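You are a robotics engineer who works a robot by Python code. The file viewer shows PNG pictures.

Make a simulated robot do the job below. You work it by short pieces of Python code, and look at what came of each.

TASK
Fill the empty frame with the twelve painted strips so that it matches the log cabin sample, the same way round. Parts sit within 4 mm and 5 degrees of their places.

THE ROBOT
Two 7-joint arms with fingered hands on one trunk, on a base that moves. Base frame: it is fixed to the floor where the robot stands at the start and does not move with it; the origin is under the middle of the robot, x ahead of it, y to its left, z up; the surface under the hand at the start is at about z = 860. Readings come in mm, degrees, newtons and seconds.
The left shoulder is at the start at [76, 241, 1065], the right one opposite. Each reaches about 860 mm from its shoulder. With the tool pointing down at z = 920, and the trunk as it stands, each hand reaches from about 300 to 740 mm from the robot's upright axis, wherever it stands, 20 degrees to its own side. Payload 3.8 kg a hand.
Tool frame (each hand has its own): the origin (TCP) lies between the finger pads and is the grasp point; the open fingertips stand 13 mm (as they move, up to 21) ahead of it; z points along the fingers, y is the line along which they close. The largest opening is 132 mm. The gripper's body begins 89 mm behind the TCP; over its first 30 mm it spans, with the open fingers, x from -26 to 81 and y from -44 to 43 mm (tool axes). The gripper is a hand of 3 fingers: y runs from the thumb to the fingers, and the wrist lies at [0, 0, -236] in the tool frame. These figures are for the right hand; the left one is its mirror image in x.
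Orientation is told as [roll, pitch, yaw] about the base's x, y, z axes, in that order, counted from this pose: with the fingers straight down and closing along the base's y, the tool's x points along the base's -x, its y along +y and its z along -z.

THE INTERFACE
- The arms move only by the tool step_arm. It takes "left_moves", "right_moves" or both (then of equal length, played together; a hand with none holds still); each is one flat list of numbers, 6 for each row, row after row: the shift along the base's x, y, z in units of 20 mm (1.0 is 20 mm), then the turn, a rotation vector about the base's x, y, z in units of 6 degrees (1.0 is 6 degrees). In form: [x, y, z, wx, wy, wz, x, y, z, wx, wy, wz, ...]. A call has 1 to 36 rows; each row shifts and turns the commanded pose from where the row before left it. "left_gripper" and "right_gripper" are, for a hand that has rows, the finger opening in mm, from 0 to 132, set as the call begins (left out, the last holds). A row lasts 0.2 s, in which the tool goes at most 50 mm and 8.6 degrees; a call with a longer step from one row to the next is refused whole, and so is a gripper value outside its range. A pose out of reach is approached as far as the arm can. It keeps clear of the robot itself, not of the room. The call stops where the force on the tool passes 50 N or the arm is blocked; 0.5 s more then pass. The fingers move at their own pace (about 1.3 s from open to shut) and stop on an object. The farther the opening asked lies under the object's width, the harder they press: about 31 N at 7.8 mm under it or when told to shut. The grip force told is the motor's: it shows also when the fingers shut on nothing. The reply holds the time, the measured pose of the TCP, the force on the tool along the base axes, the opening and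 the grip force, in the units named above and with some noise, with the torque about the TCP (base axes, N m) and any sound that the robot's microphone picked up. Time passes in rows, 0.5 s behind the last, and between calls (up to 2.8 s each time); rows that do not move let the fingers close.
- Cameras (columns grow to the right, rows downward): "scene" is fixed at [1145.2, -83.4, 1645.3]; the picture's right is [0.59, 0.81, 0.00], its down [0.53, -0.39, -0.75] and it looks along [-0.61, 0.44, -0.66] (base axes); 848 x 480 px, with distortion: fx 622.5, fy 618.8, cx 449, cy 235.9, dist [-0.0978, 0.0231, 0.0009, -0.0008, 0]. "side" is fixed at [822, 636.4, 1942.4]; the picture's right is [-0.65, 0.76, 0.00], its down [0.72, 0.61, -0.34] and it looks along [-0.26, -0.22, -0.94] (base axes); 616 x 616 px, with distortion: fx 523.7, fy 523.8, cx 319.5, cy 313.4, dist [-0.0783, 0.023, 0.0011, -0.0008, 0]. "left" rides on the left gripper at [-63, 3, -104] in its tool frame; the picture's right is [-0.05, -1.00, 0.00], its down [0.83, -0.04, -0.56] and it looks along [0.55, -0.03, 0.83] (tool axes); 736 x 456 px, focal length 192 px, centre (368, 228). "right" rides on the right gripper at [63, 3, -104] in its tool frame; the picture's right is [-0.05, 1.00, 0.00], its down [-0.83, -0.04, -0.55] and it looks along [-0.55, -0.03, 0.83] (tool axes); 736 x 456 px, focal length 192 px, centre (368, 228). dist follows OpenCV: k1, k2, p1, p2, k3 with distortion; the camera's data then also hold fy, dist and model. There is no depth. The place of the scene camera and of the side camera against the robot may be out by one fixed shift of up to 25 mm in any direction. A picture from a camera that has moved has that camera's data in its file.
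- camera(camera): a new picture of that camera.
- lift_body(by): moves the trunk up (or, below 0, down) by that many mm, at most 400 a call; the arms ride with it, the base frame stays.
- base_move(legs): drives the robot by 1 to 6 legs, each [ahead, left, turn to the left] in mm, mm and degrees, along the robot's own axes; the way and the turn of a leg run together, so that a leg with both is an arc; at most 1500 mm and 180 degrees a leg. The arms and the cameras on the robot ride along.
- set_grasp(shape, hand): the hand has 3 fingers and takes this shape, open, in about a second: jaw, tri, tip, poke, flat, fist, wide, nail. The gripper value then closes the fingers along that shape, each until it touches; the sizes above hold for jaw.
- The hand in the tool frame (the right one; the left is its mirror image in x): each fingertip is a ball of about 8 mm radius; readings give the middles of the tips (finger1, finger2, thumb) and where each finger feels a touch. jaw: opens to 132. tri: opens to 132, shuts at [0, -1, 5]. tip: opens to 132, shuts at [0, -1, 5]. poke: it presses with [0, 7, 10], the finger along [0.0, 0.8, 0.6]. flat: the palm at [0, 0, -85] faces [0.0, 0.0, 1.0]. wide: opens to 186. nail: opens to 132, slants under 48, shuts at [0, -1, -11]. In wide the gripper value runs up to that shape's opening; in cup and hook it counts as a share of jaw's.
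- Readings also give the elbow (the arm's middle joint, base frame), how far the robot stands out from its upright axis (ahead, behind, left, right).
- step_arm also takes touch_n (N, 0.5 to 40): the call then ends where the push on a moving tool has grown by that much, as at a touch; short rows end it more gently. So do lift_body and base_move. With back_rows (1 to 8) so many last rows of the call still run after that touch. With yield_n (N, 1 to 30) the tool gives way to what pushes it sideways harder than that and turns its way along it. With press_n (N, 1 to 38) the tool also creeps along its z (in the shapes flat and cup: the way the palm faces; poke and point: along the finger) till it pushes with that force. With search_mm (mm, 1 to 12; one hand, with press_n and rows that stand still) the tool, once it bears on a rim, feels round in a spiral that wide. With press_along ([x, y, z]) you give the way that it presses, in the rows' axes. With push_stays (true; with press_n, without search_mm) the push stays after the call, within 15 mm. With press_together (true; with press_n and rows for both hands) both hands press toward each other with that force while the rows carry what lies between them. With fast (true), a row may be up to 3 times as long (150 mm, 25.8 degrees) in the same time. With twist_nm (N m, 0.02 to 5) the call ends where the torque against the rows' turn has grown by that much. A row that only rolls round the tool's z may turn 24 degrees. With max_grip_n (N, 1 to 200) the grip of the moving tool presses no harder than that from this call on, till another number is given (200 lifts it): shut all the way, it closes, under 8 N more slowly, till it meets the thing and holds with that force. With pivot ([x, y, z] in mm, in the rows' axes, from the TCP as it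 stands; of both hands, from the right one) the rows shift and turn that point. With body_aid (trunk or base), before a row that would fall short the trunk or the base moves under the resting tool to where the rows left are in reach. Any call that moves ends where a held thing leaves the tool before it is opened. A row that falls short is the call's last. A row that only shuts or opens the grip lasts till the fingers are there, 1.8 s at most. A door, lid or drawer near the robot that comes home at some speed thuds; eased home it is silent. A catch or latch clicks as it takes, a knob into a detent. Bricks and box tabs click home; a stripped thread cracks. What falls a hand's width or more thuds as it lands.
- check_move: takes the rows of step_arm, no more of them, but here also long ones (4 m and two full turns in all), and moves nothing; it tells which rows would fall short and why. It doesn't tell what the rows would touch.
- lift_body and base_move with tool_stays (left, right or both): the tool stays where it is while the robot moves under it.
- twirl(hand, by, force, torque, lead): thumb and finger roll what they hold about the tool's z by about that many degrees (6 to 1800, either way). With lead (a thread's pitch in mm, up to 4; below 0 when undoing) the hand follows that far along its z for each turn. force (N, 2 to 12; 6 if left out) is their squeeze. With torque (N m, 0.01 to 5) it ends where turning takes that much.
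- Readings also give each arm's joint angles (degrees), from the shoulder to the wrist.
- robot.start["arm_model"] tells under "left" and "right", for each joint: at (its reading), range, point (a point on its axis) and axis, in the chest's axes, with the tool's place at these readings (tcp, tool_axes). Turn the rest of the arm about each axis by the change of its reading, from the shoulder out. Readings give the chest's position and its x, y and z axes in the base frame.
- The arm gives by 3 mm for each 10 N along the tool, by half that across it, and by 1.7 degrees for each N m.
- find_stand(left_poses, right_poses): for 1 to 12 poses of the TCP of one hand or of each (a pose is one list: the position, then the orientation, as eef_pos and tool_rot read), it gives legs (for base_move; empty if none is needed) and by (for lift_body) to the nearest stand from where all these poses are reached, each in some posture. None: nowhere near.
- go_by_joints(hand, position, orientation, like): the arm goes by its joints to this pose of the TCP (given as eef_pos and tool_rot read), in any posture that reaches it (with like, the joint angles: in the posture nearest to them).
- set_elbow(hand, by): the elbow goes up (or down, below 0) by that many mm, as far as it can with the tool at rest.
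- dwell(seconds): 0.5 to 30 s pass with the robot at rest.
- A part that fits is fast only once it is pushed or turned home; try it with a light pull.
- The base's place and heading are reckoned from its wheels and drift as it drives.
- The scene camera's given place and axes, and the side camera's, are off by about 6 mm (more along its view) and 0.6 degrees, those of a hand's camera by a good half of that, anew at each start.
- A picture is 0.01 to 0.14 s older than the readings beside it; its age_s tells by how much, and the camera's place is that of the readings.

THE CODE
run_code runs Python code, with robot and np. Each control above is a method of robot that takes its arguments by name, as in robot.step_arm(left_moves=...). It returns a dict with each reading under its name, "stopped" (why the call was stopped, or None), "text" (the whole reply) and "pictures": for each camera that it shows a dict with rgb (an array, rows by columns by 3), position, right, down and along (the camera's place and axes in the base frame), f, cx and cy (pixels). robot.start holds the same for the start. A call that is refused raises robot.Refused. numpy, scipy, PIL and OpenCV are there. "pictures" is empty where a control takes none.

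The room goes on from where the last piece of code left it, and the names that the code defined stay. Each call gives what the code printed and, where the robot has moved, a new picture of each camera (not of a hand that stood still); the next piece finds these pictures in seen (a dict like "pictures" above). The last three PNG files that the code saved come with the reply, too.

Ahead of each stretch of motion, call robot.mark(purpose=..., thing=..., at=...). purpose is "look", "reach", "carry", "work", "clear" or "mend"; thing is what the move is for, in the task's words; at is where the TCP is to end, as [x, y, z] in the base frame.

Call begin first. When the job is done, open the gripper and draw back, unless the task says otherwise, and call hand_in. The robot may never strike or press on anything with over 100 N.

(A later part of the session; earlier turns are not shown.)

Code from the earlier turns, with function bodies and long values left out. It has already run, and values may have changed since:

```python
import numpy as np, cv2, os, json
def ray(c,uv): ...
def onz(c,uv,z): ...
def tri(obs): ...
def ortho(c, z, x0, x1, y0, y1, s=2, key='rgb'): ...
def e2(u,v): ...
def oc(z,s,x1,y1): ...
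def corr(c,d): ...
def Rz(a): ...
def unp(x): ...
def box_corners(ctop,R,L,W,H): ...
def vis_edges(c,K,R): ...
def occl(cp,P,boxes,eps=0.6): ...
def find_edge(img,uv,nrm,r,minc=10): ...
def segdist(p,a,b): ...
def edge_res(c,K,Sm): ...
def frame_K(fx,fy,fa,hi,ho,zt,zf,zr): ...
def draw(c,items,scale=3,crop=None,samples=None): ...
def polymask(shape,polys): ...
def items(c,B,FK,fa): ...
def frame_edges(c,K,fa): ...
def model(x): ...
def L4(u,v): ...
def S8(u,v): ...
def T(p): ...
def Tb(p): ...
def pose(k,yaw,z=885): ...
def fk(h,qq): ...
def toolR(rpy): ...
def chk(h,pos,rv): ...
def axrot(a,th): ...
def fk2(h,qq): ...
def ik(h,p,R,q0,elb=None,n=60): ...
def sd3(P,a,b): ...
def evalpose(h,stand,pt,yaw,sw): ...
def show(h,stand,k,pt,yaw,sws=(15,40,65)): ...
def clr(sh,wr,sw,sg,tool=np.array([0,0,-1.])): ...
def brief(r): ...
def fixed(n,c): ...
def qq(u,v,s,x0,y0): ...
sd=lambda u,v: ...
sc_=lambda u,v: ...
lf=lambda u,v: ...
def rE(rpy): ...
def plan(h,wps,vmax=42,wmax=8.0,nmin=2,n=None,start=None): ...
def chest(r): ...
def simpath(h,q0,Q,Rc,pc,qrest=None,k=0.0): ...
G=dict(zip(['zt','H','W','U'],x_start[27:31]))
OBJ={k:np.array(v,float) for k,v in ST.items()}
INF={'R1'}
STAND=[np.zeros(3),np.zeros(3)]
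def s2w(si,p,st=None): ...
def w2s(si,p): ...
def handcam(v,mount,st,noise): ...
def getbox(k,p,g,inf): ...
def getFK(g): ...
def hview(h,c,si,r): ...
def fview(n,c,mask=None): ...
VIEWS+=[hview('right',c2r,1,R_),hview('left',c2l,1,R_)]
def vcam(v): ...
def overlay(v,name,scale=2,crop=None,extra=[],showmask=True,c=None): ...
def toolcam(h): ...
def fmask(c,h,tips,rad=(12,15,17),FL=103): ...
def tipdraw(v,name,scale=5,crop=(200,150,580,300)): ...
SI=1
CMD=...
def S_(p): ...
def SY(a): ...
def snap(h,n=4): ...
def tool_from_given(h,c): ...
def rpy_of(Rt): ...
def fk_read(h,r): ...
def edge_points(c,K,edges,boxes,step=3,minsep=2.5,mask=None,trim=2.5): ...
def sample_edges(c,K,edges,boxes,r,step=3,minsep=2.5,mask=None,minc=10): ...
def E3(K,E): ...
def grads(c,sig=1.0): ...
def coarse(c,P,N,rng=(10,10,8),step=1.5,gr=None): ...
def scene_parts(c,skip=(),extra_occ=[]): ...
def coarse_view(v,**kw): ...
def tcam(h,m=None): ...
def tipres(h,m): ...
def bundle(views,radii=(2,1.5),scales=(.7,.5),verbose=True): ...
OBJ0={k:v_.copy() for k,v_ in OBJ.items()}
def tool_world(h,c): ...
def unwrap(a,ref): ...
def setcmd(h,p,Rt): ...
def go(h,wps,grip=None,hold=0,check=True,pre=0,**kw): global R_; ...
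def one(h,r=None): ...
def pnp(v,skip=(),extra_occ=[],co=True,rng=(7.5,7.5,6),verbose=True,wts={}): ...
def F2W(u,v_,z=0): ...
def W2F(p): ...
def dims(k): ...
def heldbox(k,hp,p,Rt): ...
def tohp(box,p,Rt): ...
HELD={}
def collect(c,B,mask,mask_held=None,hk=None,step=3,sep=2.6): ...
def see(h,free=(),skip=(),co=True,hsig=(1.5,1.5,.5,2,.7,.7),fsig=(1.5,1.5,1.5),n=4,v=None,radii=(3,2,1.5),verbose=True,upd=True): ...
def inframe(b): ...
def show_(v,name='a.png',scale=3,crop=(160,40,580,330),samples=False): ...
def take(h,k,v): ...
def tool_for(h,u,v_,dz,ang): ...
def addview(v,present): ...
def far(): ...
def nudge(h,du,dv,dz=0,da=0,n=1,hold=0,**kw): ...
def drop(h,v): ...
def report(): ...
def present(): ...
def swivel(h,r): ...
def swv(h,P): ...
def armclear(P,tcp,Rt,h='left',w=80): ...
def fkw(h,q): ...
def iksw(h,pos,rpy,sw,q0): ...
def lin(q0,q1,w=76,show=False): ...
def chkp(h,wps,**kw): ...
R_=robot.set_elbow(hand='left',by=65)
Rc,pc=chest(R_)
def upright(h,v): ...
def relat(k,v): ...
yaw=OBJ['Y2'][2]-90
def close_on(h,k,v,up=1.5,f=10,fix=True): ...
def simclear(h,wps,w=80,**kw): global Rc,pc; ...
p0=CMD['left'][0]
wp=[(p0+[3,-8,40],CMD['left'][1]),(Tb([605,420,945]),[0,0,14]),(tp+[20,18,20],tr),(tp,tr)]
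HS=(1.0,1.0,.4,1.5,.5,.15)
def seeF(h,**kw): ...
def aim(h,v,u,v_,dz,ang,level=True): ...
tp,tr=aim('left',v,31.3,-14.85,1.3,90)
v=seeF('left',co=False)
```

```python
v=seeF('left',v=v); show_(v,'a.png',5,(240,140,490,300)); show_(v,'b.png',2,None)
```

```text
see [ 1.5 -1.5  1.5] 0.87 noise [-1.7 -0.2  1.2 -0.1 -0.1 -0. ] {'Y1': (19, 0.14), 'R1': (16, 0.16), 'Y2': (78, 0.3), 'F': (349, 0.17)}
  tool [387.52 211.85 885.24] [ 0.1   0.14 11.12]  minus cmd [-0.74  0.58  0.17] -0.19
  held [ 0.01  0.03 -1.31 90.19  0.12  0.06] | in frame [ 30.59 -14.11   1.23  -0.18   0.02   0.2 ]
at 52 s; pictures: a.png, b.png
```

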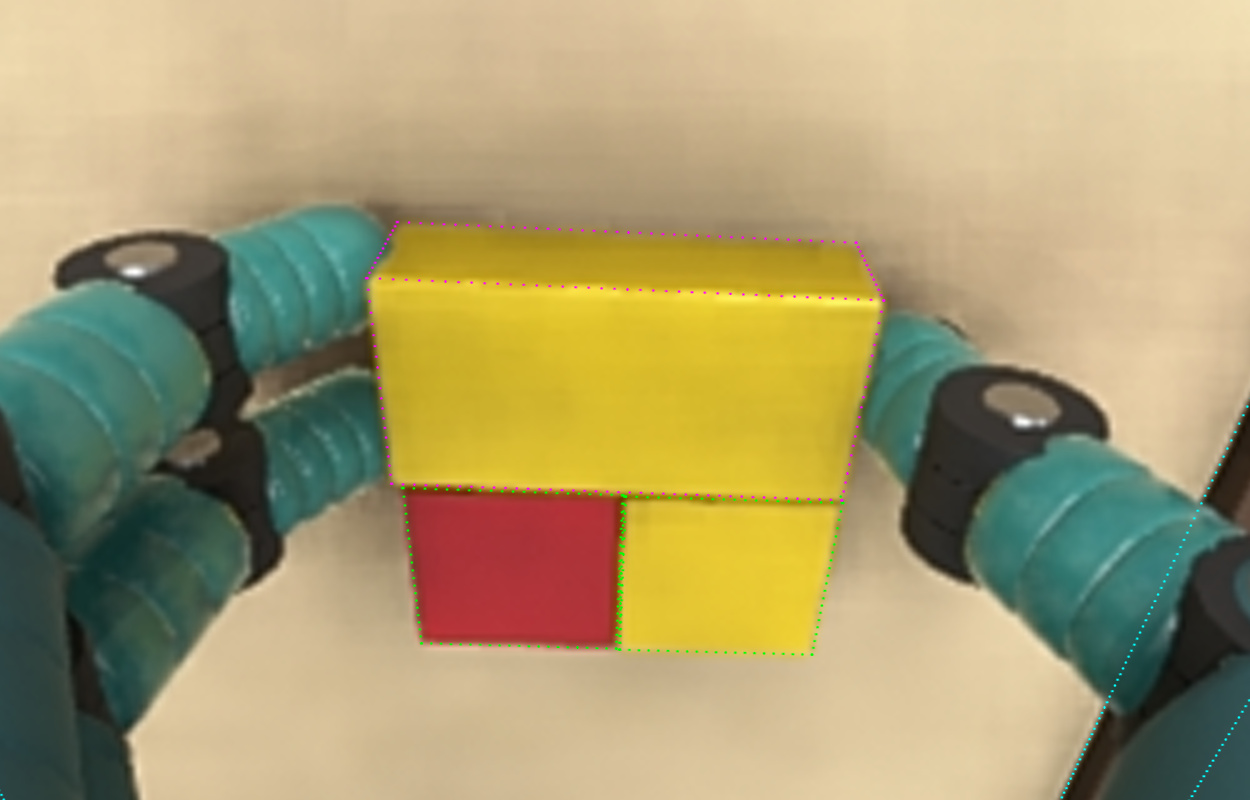

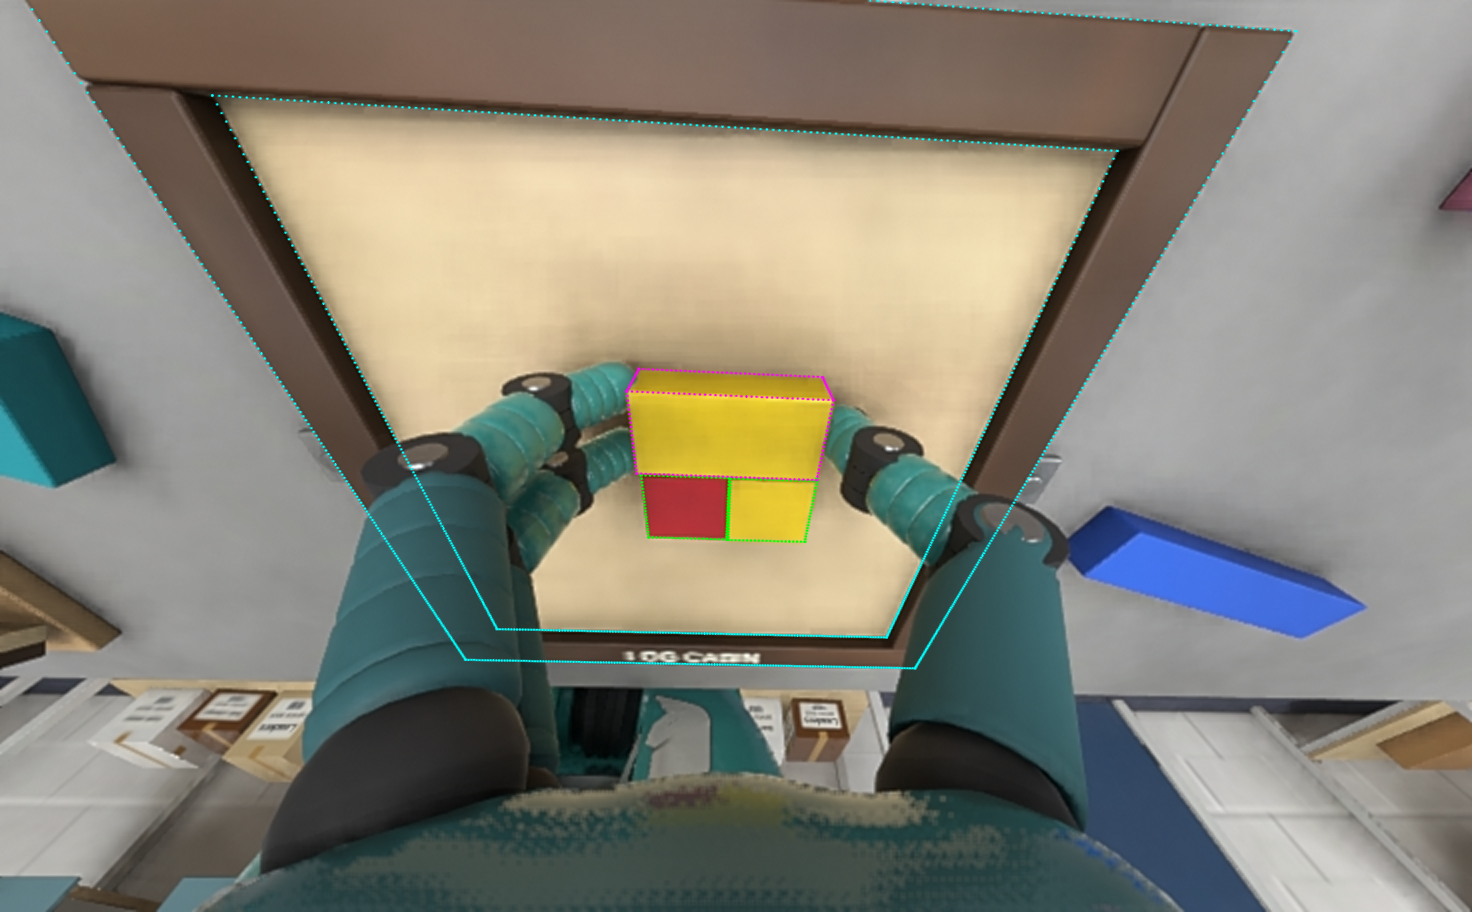

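```python
def settle(h,v,u,v_,ang,dz=0.15,tol=.45,its=3,boost=.35,roll=0.,dza=None):
    for it in range(its):
        k=HELD[h][0]; f=inframe(v['B'][k]); e=np.array([u-f[0],v_-f[1],dz-f[2]]); ea=-f[3]; L=dims(k)[0]
        if max(abs(e[0]),abs(e[1]))<tol and abs(e[2])<.9 and abs(np.radians(ea))*L/2<tol: break
        d=e.copy()
        for i in(0,1): d[i]=e[i]+np.sign(e[i])*boost if abs(e[i])>.25 else 0
        upright(h,v); print('  nudge',d.round(2),round(ea,2))
        nudge(h,*d,da=ea if abs(np.radians(ea))*L/2>.25 else 0,n=1,hold=1); print('   F',R_[h+'_ft_force'],R_.get(h+'_mean force'))
        v=seeF(h,roll=roll)
    return v
v=settle('left',v,29.5,-14.85,90); show_(v,'a.png',5,(240,140,490,300))
```

```text
nudge [-1.44 -1.09 -1.08] 0.18
   F [0.0, 1.2, -0.7] None
 see [ 0.  -1.5  1.5] 0.95 noise [-1.6 -1.4  0.8 -0.1 -0.1  0.1] {'Y1': (19, 0.13), 'R1': (16, 0.1), 'Y2': (79, 0.28), 'F': (335, 0.18)}
  tool [386.81 210.45 884.13] [ 0.13  0.1  11.16]  minus cmd [ 0.48 -0.05 -0.03] 0.04
  held [-0.08  0.03 -1.23 90.04  0.14  0.06] | in frame [ 29.71 -15.34   0.05  -0.3    0.01   0.15]
  nudge [0.   0.84 0.1 ] 0.3
   F [1.4, 1.8, 0.4] None
 see [ 0.  -1.5  1.5] 0.95 noise [-1.5 -1.4  0.9 -0.1 -0.1  0.1] {'Y1': (19, 0.14), 'R1': (16, 0.13), 'Y2': (79, 0.19), 'F': (333, 0.18)}
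  tool [386.79 210.33 884.14] [ 0.11  0.11 11.12]  minus cmd [ 0.14 -0.95 -0.09] -0.03
  held [-0.07  0.06 -1.18 90.01  0.14  0.05] | in frame [ 29.64 -15.43   0.01  -0.36   0.04   0.16]
  nudge [0.   0.93 0.14] 0.36
   F [1.0, 0.6, -0.3] None
 see [ 0.  -1.5  1.5] 0.95 noise [-1.6 -1.3  0.9 -0.1 -0.1  0.1] {'Y1': (19, 0.09), 'R1': (16, 0.13), 'Y2': (79, 0.21), 'F': (332, 0.19)}
  tool [386.7  210.75 884.18] [ 0.08  0.12 11.16]  minus cmd [ 0.1  -0.49 -0.09] 0.04
  held [-0.07 -0.08 -1.16 90.05  0.14  0.05] | in frame [ 29.65 -15.13   0.04  -0.28   0.05   0.17]
at 54 s; pictures: scene, side, a.png
```

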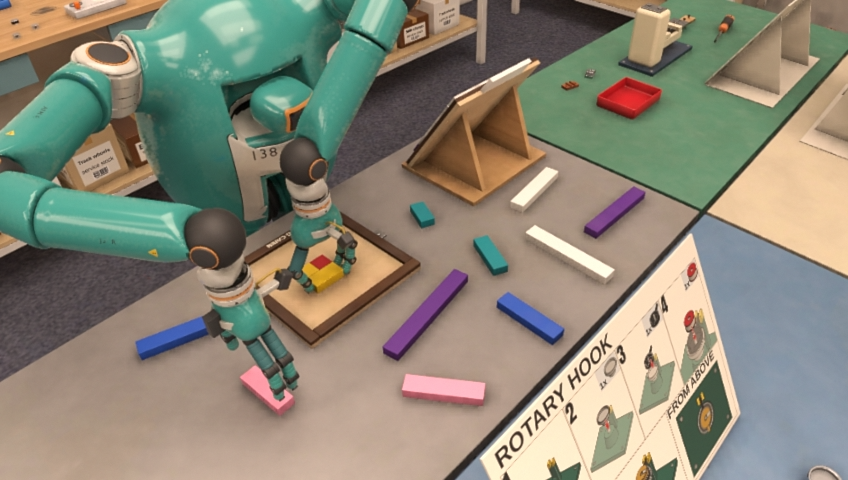

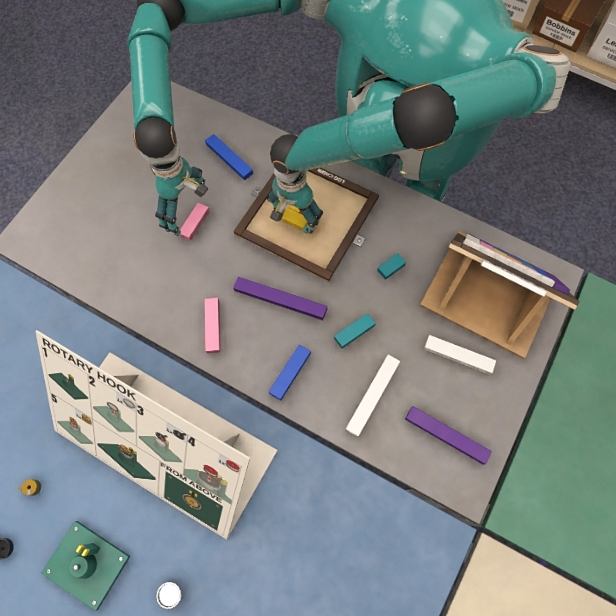

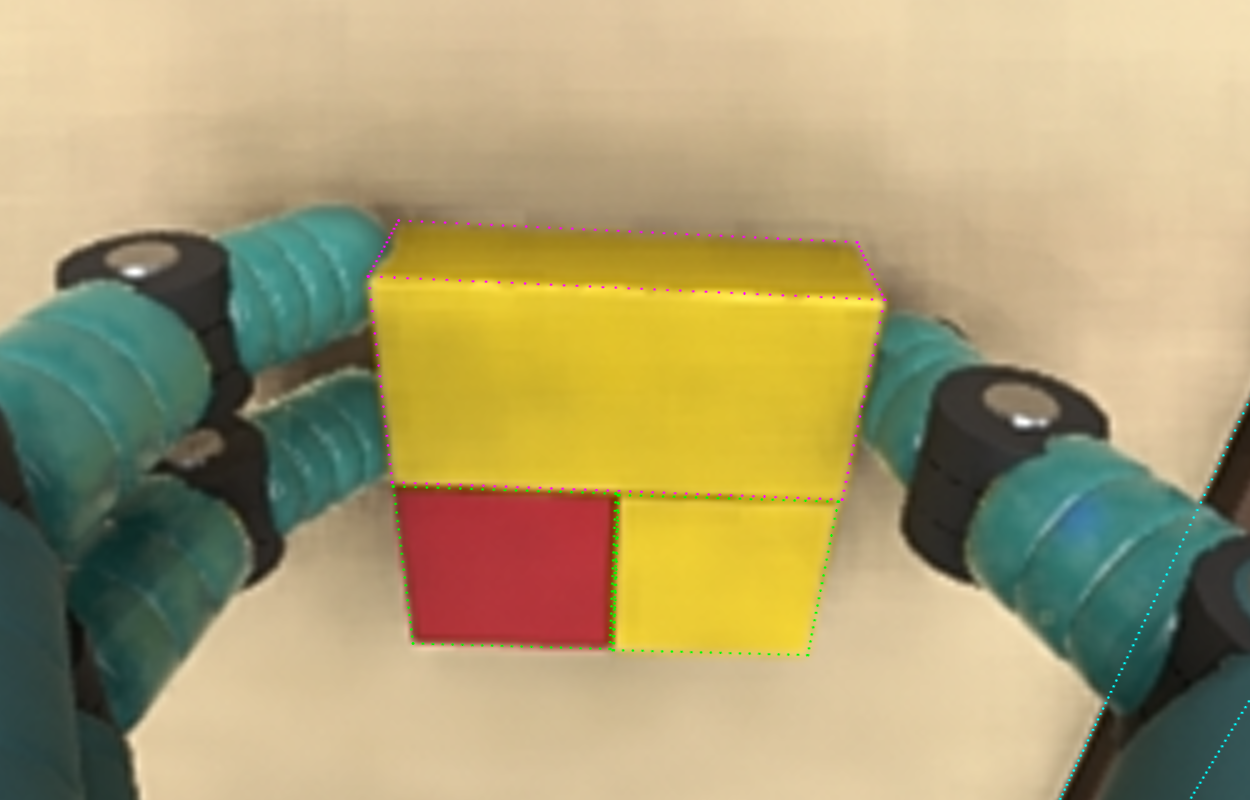

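```python
def release(h,v,thing,op,up=40):
    k=HELD[h][0]; drop(h,v); upright(h,v)
    robot.mark(purpose='clear',thing=thing,at=[round(a) for a in S_(CMD[h][0]+[0,0,up])])
    go(h,[(CMD[h][0]+[0,0,up],CMD[h][1])],pre=2,grip=op,vmax=20); one(h)
    w=see(h,skip=far(),free=[k]); report(); OBJ0[k+'f']=OBJ[k].copy(); upright(h,w); return w
v=release('left',v,'longer yellow strip',73); show_(v,'a.png',5,(240,110,490,270))
tp=np.r_[OBJ['T2'][:2],925]; yaw=OBJ['T2'][2]+90; p0=CMD['left'][0]
wp=[((p0+tp)/2+[12,0,18],[0,0,(yaw+11)/2]),(tp,[0,0,yaw])]
if simclear('left',wp+[(tp-[0,0,50],[0,0,yaw])])>25:
    robot.mark(purpose='reach',thing='short teal strip',at=[round(a) for a in S_(tp-[0,0,49])])
    r=go('left',wp); one('left'); print(swivel('left',R_))
    v=see('left',free=['T2']); print('T2 in tool',relat('T2',v)); show_(v,'b.png',2,None)
```

```text
t56.0 left [387.1, 213.6, 926.7] [0.0, -0.1, 11.2] F [-0.4, 0.4, 0.3] w 73.5 g 0.0 tips [[-12.0, 45.3, 6.1], [12.0, 45.2, 5.0], [-0.3, -45.3, 3.4]] 
     q [128.2, 17.5, -114.5, 94.5, -56.2, 49.9, -3.1] elb [305.3, 437.6, 1339.3] {}
 see [1.5 0.  1.5] 0.95 noise [-0.1  0.5  1.6  0.  -0.1  0. ] {'Y2': (62, 0.19), 'Y1': (15, 0.18), 'R1': (15, 0.2), 'F': (360, 0.09)}
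  tool [386.35 210.93 925.68] [ 0.07  0.04 11.12]  minus cmd [-0.35  0.18  1.49] -0.05
   Y1 off u,v [-0.12  0.31] deg 0.26
   Y2 off u,v [-0.38 -0.03] deg -0.29
   R1 off u,v [ 0.01 -0.14] deg 0.1
 sim: min clear [206  59  53  59  31] end q [ 133.   39. -147.  126.  -77.   23.   63.] sw 67.0 err 1.2
t58.7 left [333.8, 452.6, 922.9] [0.2, -0.4, 77.5] F [-0.1, -0.5, 1.2] w 73.5 g 0.1 tips [[-12.0, 45.3, 6.1], [12.0, 45.2, 5.0], [-0.3, -45.3, 3.4]] 
     q [133.7, 52.5, -136.3, 128.4, -75.2, 38.6, 58.8] elb [243.8, 623.4, 1390.4] {}
52.8
 see [-1.5 -1.5  0. ] 0.93 noise [ 1.1 -1.9  0.1 -0.   0.   0.1] {'Y2': (9, 0.06), 'T2': (83, 0.19), 'T3': (141, 0.27), 'B4': (44, 0.26), 'P7': (140, 0.13), 'K4': (118, 0.12), 'R1': (11, 0.19), 'F': (113, 0.19)}
  tool [333.3  450.69 922.21] [ 0.02 -0.21 77.55]  minus cmd [-0.11 -0.61 -2.79] -0.13
T2 in tool [ -0.31   0.12  45.53 -89.81  -0.02  -0.21]
at 59 s; pictures: scene, left, side, a.png, b.png
```

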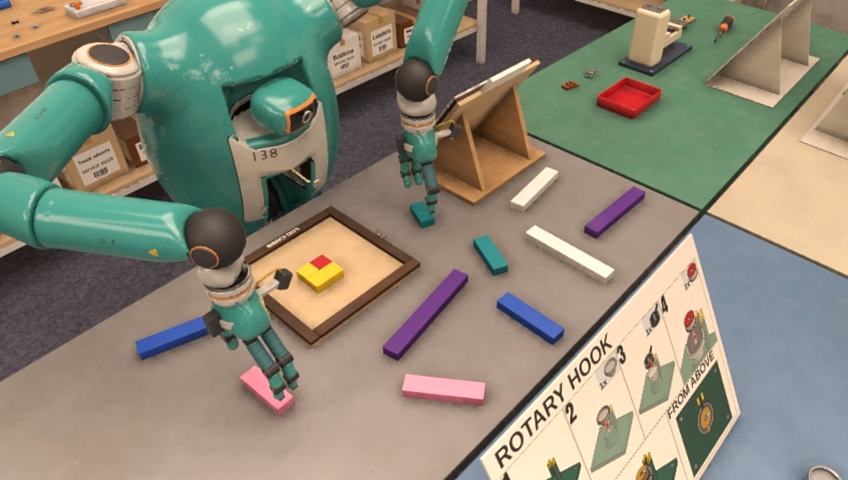

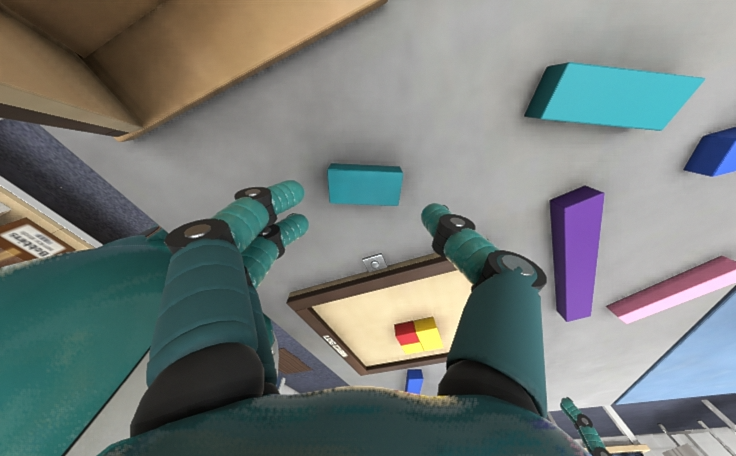

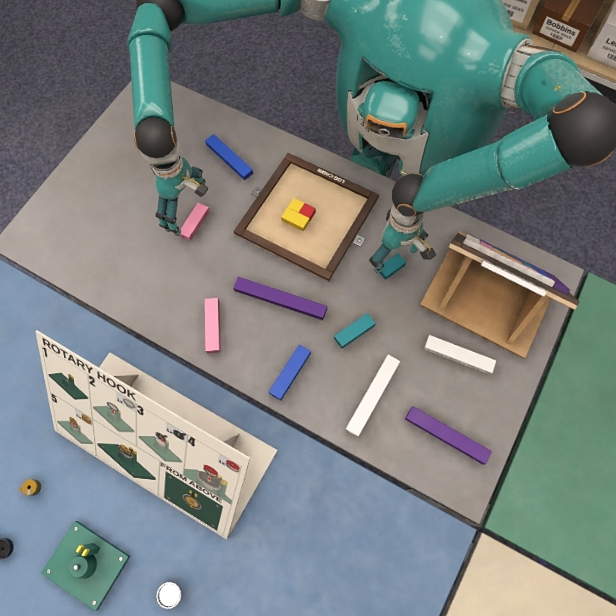

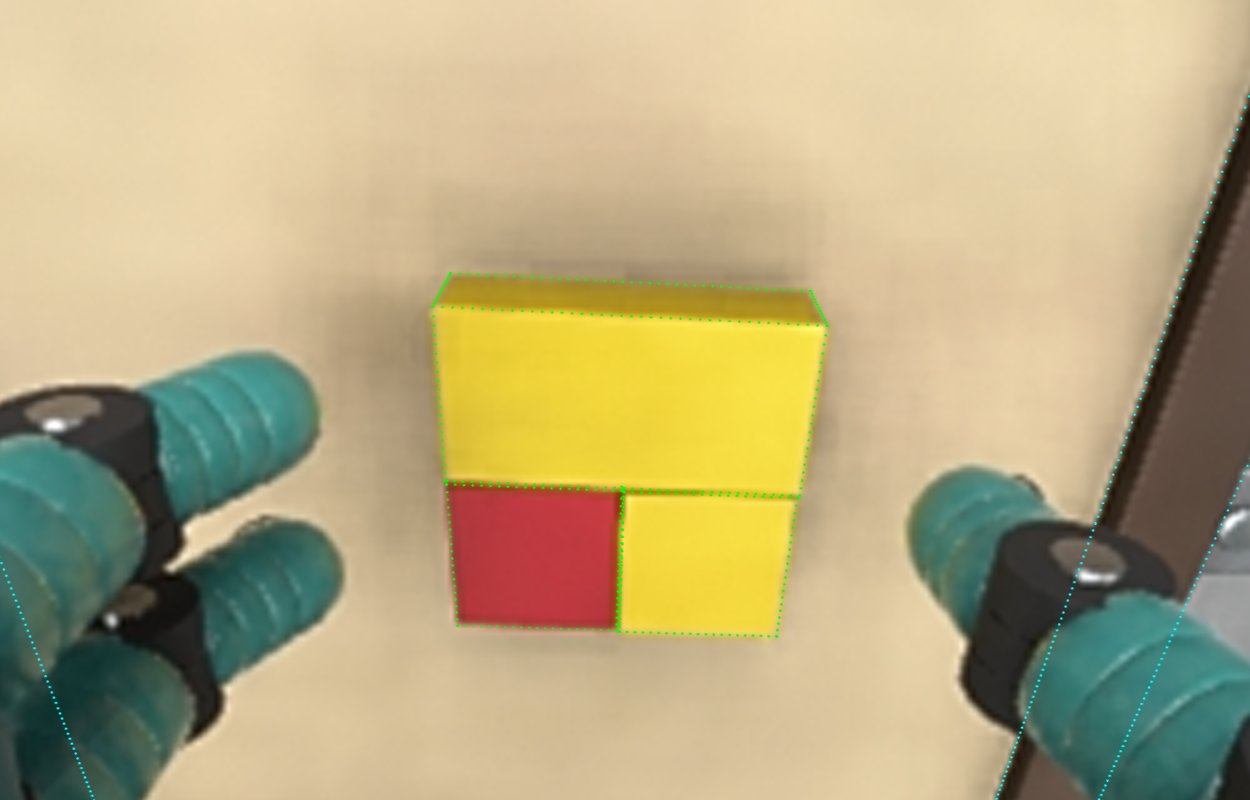

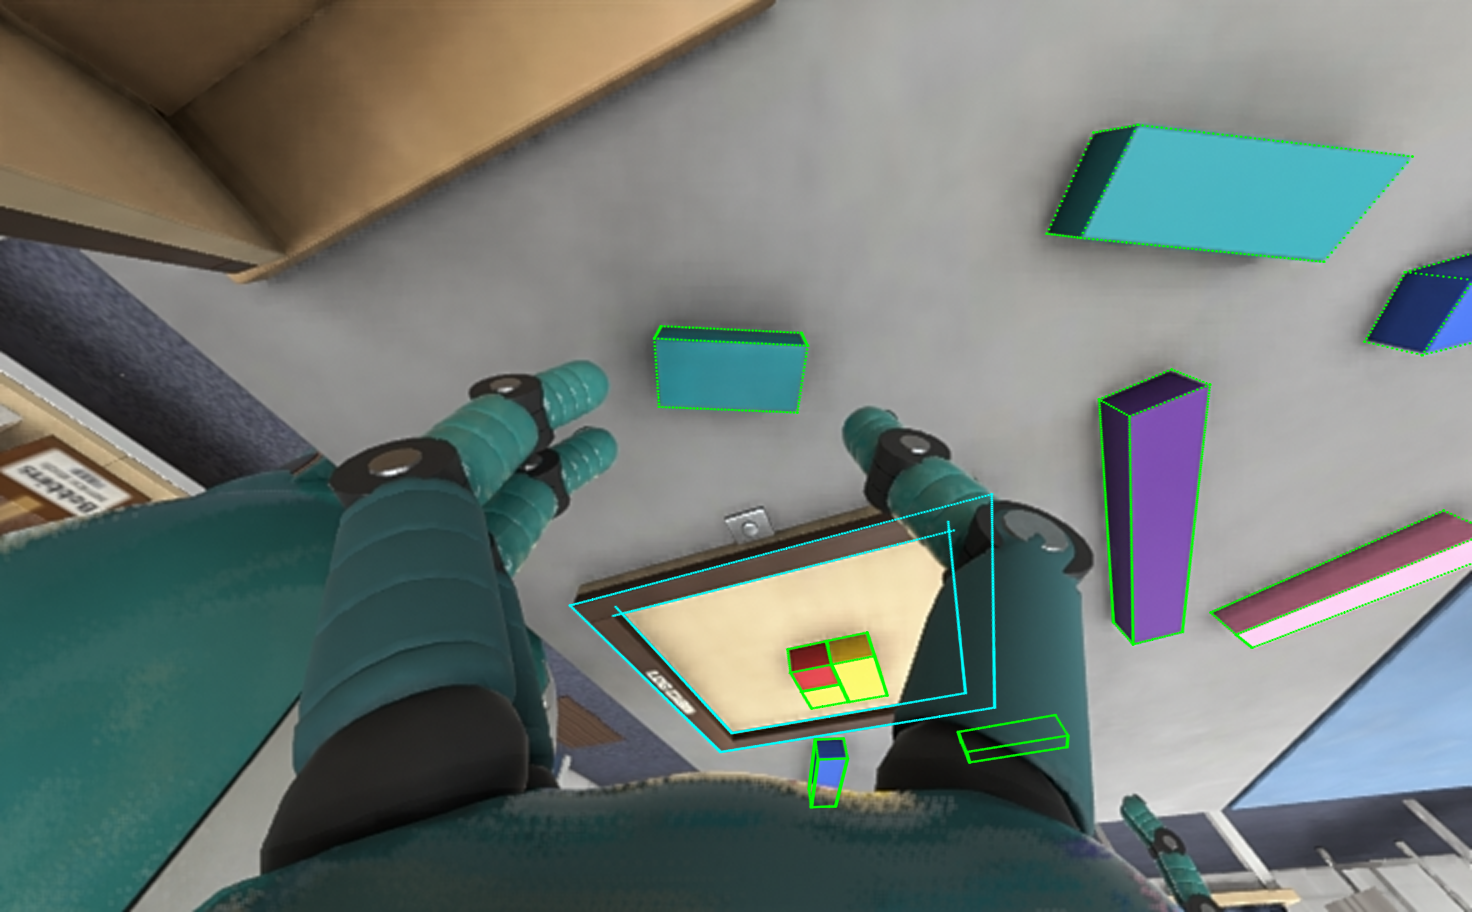

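```python
def pick(h,k,v,yaw_off,zg=16.0,f=10,rp=(0,0),shut=None):
    upright(h,v); yaw=unwrap(OBJ[k][2]+yaw_off,CMD[h][1][2]); tp=np.r_[OBJ[k][:2],G['zt']+zg]; rr=[*rp,yaw]
    go(h,[(tp+[0,0,20],rr),(tp,rr)],vmax=15)
    w=see(h,free=[k],verbose=False); rel=relat(k,w); print(k,'in tool',rel,'over table',round(w['p'][2]-G['zt'],2))
    upright(h,w); dz=G['zt']+zg-w['p'][2]
    d=w['Rt']@[rel[0] if abs(rel[0])>.9 else 0,0,0]+[0,0,dz if abs(dz)>1 else 0]
    if np.abs(d).max()>0 and shut is None: go(h,[(CMD[h][0]+d,CMD[h][1])],n=1,hold=2,grip=max(dims(k)[0]-14,0),max_grip_n=f,check=False)
    else: go(h,[],hold=3,grip=max(dims(k)[0]-14,0) if shut is None else shut,max_grip_n=f)
    one(h)
    w=see(h,skip=[k],verbose=False); take(h,k,w); w=see(h,v=w,hsig=(2,2,.3,3,.3,.1)); return w
addview(v,present()); VIEWS[-1]['only']=['T2','T3','B4','P7','K4','F']
v=pick('left','T2',v,90)
upright('left',v); tool_for.rp=(0,0); tool_for.ref=101
tp,tr=tool_for('left',14.9,32,27,0); p0=CMD['left'][0]
wp=[(p0+[3,-10,42],CMD['left'][1]),(tp+[-6,25,18],tr),(tp,tr)]
if simclear('left',wp)>25:
    robot.mark(purpose='carry',thing='short teal strip',at=[round(a) for a in S_(tp-[0,0,27])])
    r=go('left',wp); one('left')
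    v=seeF('left'); show_(v,'a.png',4,(220,90,520,290))
```

```text
T2 in tool [  1.36   1.31   0.2  -90.24   0.36  -0.13] over table 17.13
t61.2 left [335.4, 454.2, 876.6] [-0.1, -0.1, 77.9] F [1.0, -0.3, 0.3] w 54.6 g 9.6 tips [[-11.8, 35.3, 5.3], [11.7, 36.2, 5.4], [0.1, -36.7, 4.0]] 
     q [118.2, 54.8, -126.8, 126.6, -89.8, 44.5, 67.5] elb [268.0, 651.6, 1324.2] {'left_touch': [[-11.1, 30.1, 5.0], [11.8, 30.0, 4.7], [-0.1, -29.7, 3.9]]}
 see [-1.5 -1.5  1.5] 0.94 noise [ 1.  -2.3  1.5 -0.   0.2  0. ] {'T3': (134, 0.19), 'P7': (147, 0.13), 'K4': (54, 0.08), 'T2': (107, 0.26), 'F': (85, 0.18)}
  tool [334.89 450.83 875.16] [-0.36 -0.15 78.06]  minus cmd [ 0.43 -0.21 -0.59] -0.03
  held [  0.98   0.53  -1.26 -90.03   0.34  -0.17] | in frame [ 25.75 229.84  -8.9  -23.47  -0.02  -0.02]
 sim: min clear [173  59  56  66  42] end q [ 124.   26. -112.  106.  -69.   50.   96.] sw 44.0 err 0.0
t63.3 left [362.9, 257.9, 911.7] [0.3, 0.0, 101.3] F [0.1, 0.6, -0.5] w 54.2 g 10.2 tips [[-11.8, 35.3, 5.3], [11.7, 36.2, 5.4], [0.1, -36.7, 4.0]] 
     q [123.9, 25.9, -112.1, 106.2, -68.5, 50.2, 95.6] elb [313.1, 489.5, 1333.4] {'left_touch': [[-11.5, 30.2, 5.2], [12.4, 30.5, 5.1], [-0.1, -29.9, 4.4]]}
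 see [-1.5 -1.5  0. ] 0.89 noise [ 1.4 -1.6 -0.   0.  -0.1  0.1] {'Y2': (17, 0.13), 'Y1': (14, 0.25), 'R1': (1, 0.16), 'T2': (102, 0.26), 'F': (355, 0.12)}
  tool [362.95 255.79 911.98] [  0.4    0.06 101.37]  minus cmd [-0.31  0.79  0.93] -0.16
  held [  1.12   0.41  -0.8  -90.     0.31  -0.04] | in frame [14.87 32.7  27.47 -0.13  0.71 -0.1 ]
at 63 s; pictures: scene, left, side, a.png
```

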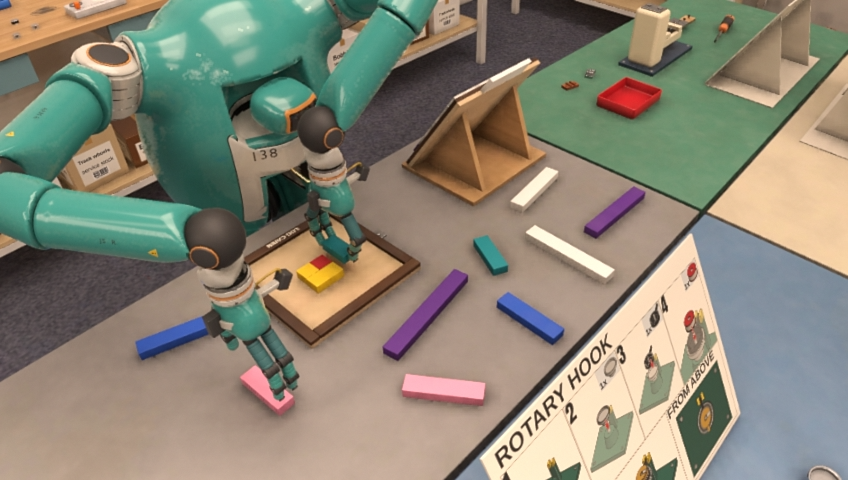

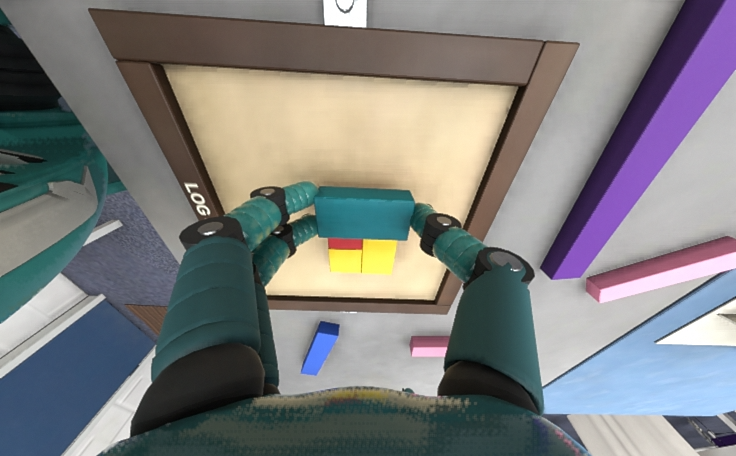

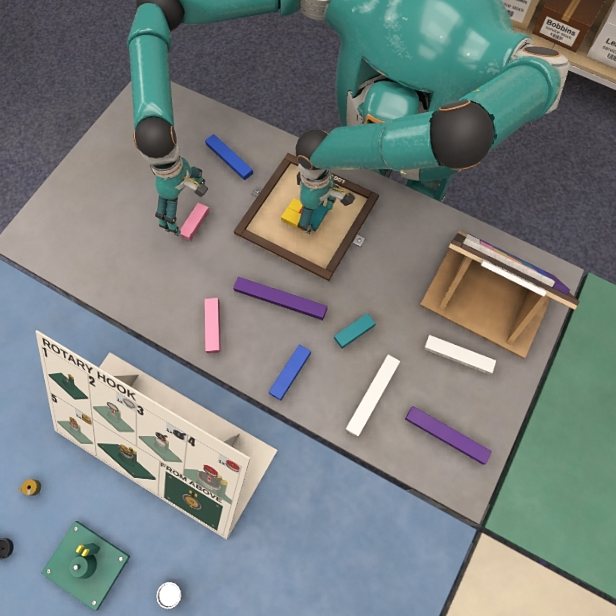

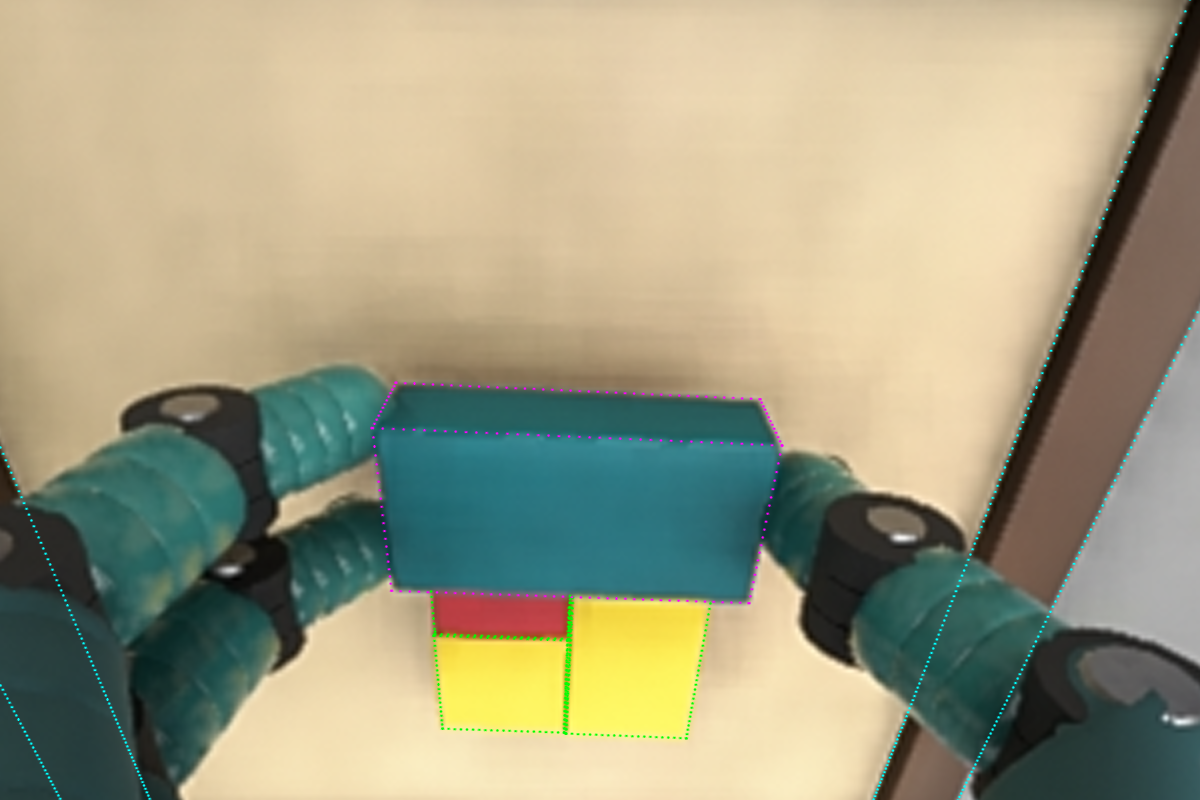

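```python
ZANCH={'left':-1.2}
def seeF(h,**kw):
    if h in HELD:
        HELD[h][1][5]=kw.pop('roll',0.); HELD[h][1][2]=ZANCH[h]
    return see(h,skip=far(),hsig=kw.pop('hsig',(1,1,.15,1.5,.4,.1)),**kw)
def lower(h,v,u,v_,ang,off,dz=1.3,roll=0.,level=True):
    tp,tr=aim(h,v,u+off[0],v_+off[1],dz,ang,level)
    go(h,[(tp+[0,0,15],tr),(tp,tr)],vmax=9); one(h)
    return seeF(h,roll=roll)
v=seeF('left',v=v)
v=lower('left',v,14.9,29.6,0,(0,1.7))
v=settle('left',v,14.9,29.5,0,tol=.55,its=1,boost=.3); show_(v,'a.png',5,(240,140,490,300))
```

```text
see [-1.5 -1.5  0. ] 0.89 noise [ 1.4 -1.6 -0.   0.  -0.1  0.1] {'Y2': (17, 0.13), 'Y1': (14, 0.25), 'R1': (1, 0.16), 'T2': (101, 0.32), 'F': (355, 0.12)}
  tool [362.95 255.79 911.98] [  0.4    0.06 101.37]  minus cmd [-0.31  0.79  0.93] -0.16
  held [  0.95   0.49  -1.12 -89.98   0.3   -0.02] | in frame [14.8  32.87 27.79 -0.1   0.7  -0.08]
t64.5 left [364.0, 256.6, 885.9] [0.3, 0.1, 101.3] F [-0.5, -0.1, -0.7] w 54.2 g 9.9 tips [[-11.8, 35.3, 5.3], [11.7, 36.2, 5.4], [0.1, -36.7, 4.0]] 
     q [121.7, 23.6, -113.9, 105.0, -71.1, 47.9, 97.1] elb [319.0, 480.4, 1313.8] {'left_touch': [[-11.9, 30.1, 4.8], [12.2, 30.4, 5.1], [0.6, -29.5, 4.5]]}
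 see [ 0.  -3.   1.5] 0.87 noise [ 1.4 -2.5 -0.9  0.1 -0.  -0. ] {'Y2': (25, 0.16), 'Y1': (15, 0.17), 'R1': (5, 0.08), 'T2': (80, 0.34), 'F': (348, 0.18)}
  tool [363.33 254.37 886.2 ] [  0.34   0.15 101.36]  minus cmd [-0.04  0.09  0.71] -0.11
  held [  1.     0.5   -1.15 -89.95   0.3   -0.03] | in frame [14.87 31.36  2.05 -0.08  0.64 -0.17]
  nudge [ 0.   -2.16 -1.9 ] 0.08
   F [-0.9, 0.9, 1.1] None
 see [ 0.  -1.5  1.5] 0.83 noise [ 1.  -1.4  0.2 -0.  -0.   0. ] {'Y2': (26, 0.07), 'Y1': (15, 0.18), 'R1': (5, 0.1), 'T2': (78, 0.3), 'F': (350, 0.18)}
  tool [363.18 252.83 884.63] [  0.29   0.12 101.33]  minus cmd [-0.58  0.57  0.33] -0.03
  held [  1.05   0.54  -1.15 -89.9    0.3   -0.02] | in frame [14.37 29.82  0.48 -0.05  0.59 -0.14]
at 65 s; pictures: scene, left, side, a.png
```

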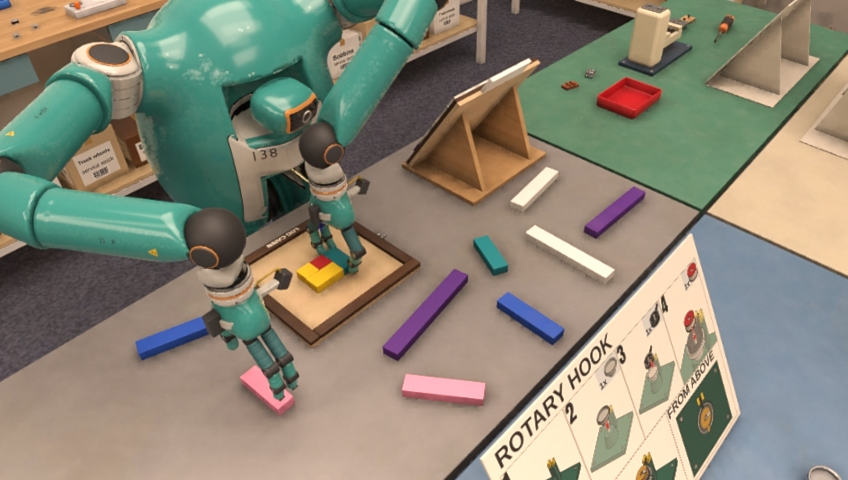

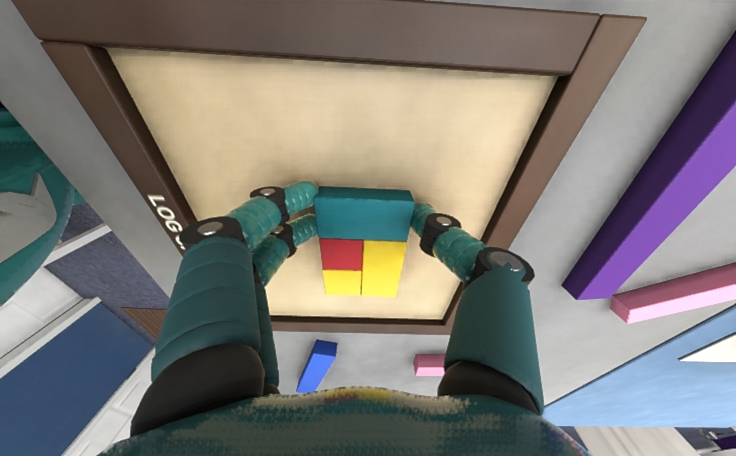

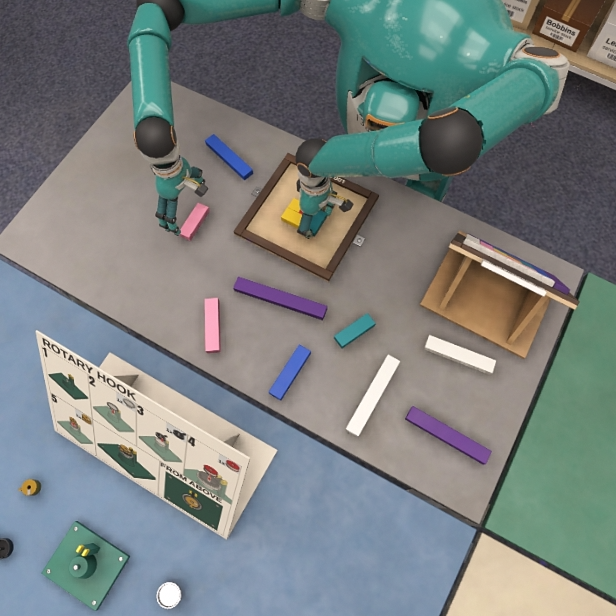

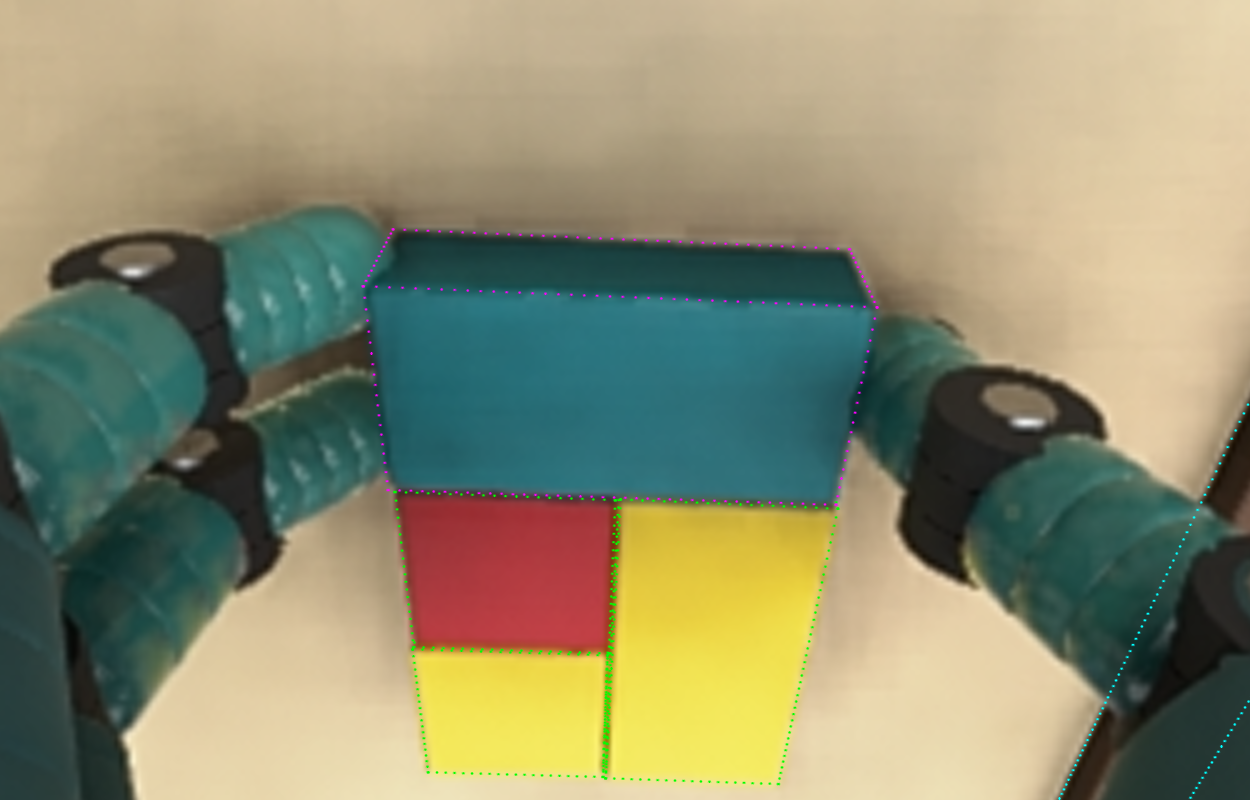

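```python
v=release('left',v,'short teal strip',73); addview(v,present()); VIEWS[-1]['only']=['F','R1','Y1f','Y2f','T2f']
tp=np.r_[OBJ['T3'][:2],922]; yaw=OBJ['T3'][2]+90; p0=CMD['left'][0]
wp=[((p0+tp)/2+[0,0,16],[0,0,(yaw+101)/2]),(tp,[0,0,yaw])]
assert simclear('left',wp+[(tp-[0,0,46],[0,0,yaw])],w=104)>25
robot.mark(purpose='reach',thing='longer teal strip',at=[round(a) for a in S_(tp-[0,0,46])])
r=go('left',wp,grip=104); one('left'); print(swivel('left',R_))
v=see('left',free=['T3']); print('T3 in tool',relat('T3',v))
assert abs(relat('T3',v)[0])<5
v=pick('left','T3',v,90); ZANCH['left']=HELD['left'][1][2]
upright('left',v); tool_for.rp=(0,0); tool_for.ref=11
tp,tr=tool_for('left',-32.3,0,27,90); p0=CMD['left'][0]
wp=[(p0+[-6,-8,42],CMD['left'][1]-[0,0,2]),(tp+[20,28,20],tr+[0,0,4]),(tp,tr)]
assert simclear('left',wp,w=104)>25
robot.mark(purpose='carry',thing='longer teal strip',at=[round(a) for a in S_(tp-[0,0,27])])
r=go('left',wp); one('left')
v=seeF('left'); show_(v,'a.png',4,(220,70,520,290))
```

```text
t67.4 left [362.5, 253.2, 923.3] [-0.1, -0.2, 101.4] F [0.4, 0.3, 0.4] w 72.8 g 0.0 tips [[-12.4, 44.1, 5.1], [11.5, 44.2, 4.0], [0.0, -45.4, 3.8]] 
     q [124.9, 26.1, -111.0, 106.1, -67.7, 51.6, 95.8] elb [311.8, 489.5, 1337.7] {}
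 see [ 0.  -1.5  0. ] 0.94 noise [ 1.1 -0.7 -0.7 -0.  -0.1  0. ] {'Y2': (22, 0.09), 'T2': (63, 0.15), 'Y1': (14, 0.19), 'R1': (6, 0.24), 'F': (360, 0.1)}
  tool [362.57 252.22 923.1 ] [ -0.01  -0.16 101.33]  minus cmd [-0.61 -0.6  -1.52] -0.01
   Y1 off u,v [-0.12  0.31] deg 0.26
   Y2 off u,v [-0.38 -0.03] deg -0.29
   T2 off u,v [-0.66 -0.5 ] deg 0.11
   R1 off u,v [ 0.01 -0.14] deg 0.1
 sim: min clear [ 99  68 144 142 136] end q [ 106.   49. -113.   86.  -70.   58.   28.] sw 36.2 err 0.0
t69.8 left [505.5, 486.4, 921.7] [-0.1, 0.2, 75.9] F [-0.5, -1.6, 0.2] w 102.6 g 0.0 tips [[-12.4, 60.1, 5.2], [12.3, 60.2, 5.0], [0.5, -61.3, 3.8]] 
     q [110.0, 51.5, -112.3, 87.3, -67.2, 62.0, 27.5] elb [285.9, 645.8, 1287.3] {}
35.0
 see [ 0.  -1.5  0. ] 0.94 noise [ 0.2 -0.8 -1.1  0.1 -0.   0.1] {'Y2': (1, 0.5), 'W6': (77, 0.19), 'T2': (6, 0.13), 'T3': (120, 0.13), 'B4': (146, 0.13), 'P7': (87, 0.14), 'K4': (18, 0.38), 'F': (67, 0.29)}
  tool [504.69 483.98 922.37] [-0.14  0.08 75.88]  minus cmd [-0.16  0.1   0.37] 0.01
T3 in tool [ -0.04  -0.19  45.69 -90.09   0.14   0.07]
T3 in tool [ -0.07   1.21  -0.37 -90.25   0.13   0.09] over table 16.56
t72.7 left [507.6, 486.3, 878.3] [-0.1, 0.2, 75.9] F [-0.9, -0.3, -0.2] w 80.6 g 9.9 tips [[-12.1, 48.8, 4.9], [11.4, 48.0, 5.2], [-0.2, -51.3, 3.9]] 
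     q [105.5, 48.8, -113.2, 85.5, -69.9, 58.0, 28.2] elb [296.7, 642.7, 1262.9] {'left_touch': [[-12.2, 41.7, 5.2], [13.3, 41.9, 4.8], [-0.2, -47.0, 3.6]]}
 see [-1.5 -1.5  1.5] 0.92 noise [ 0.5 -2.4 -0.3  0.1  0.1  0.1] {'W6': (35, 0.2), 'B4': (156, 0.09), 'P7': (71, 0.21), 'K4': (28, 0.21), 'T3': (136, 0.2), 'F': (25, 0.24)}
  tool [505.77 483.54 876.46] [-0.17  0.12 75.94]  minus cmd [-0.27 -0.14  0.15] -0.0
  held [ -0.13   0.44  -0.28 -89.93   0.16   0.1 ] | in frame [200.26 228.85  -8.57 -25.49  -0.01  -0.03]
 sim: min clear [108  76 142 141 163] end q [ 118.   22. -101.  108.  -77.   59.   18.] sw 32.8 err 0.0
t75.5 left [322.4, 214.8, 911.2] [0.2, 0.3, 11.4] F [-0.1, -0.3, 0.9] w 80.2 g 10.3 tips [[-12.1, 48.8, 4.9], [11.4, 48.0, 5.2], [-0.2, -51.3, 3.9]] 
     q [117.9, 21.5, -101.2, 107.7, -77.2, 58.9, 18.3] elb [324.3, 473.2, 1297.0] {'left_touch': [[-11.5, 42.5, 4.5], [12.1, 42.1, 5.4], [0.1, -46.7, 4.2]]}
 see [ 0.  -1.5  1.5] 0.95 noise [-1.1 -0.9  0.7  0.  -0.1  0. ] {'Y2': (57, 0.18), 'T2': (69, 0.14), 'Y1': (26, 0.25), 'R1': (12, 0.28), 'T3': (141, 0.2), 'F': (270, 0.11)}
  tool [320.85 212.95 910.18] [ 0.29  0.29 11.38]  minus cmd [-2.18  0.23 -1.85] -0.04
  held [ -0.11   0.35  -0.29 -89.84   0.14  -0.04] | in frame [-34.41   0.57  25.16   0.05   0.43  -0.33]
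at 75 s; pictures: scene, left, side, a.png
```

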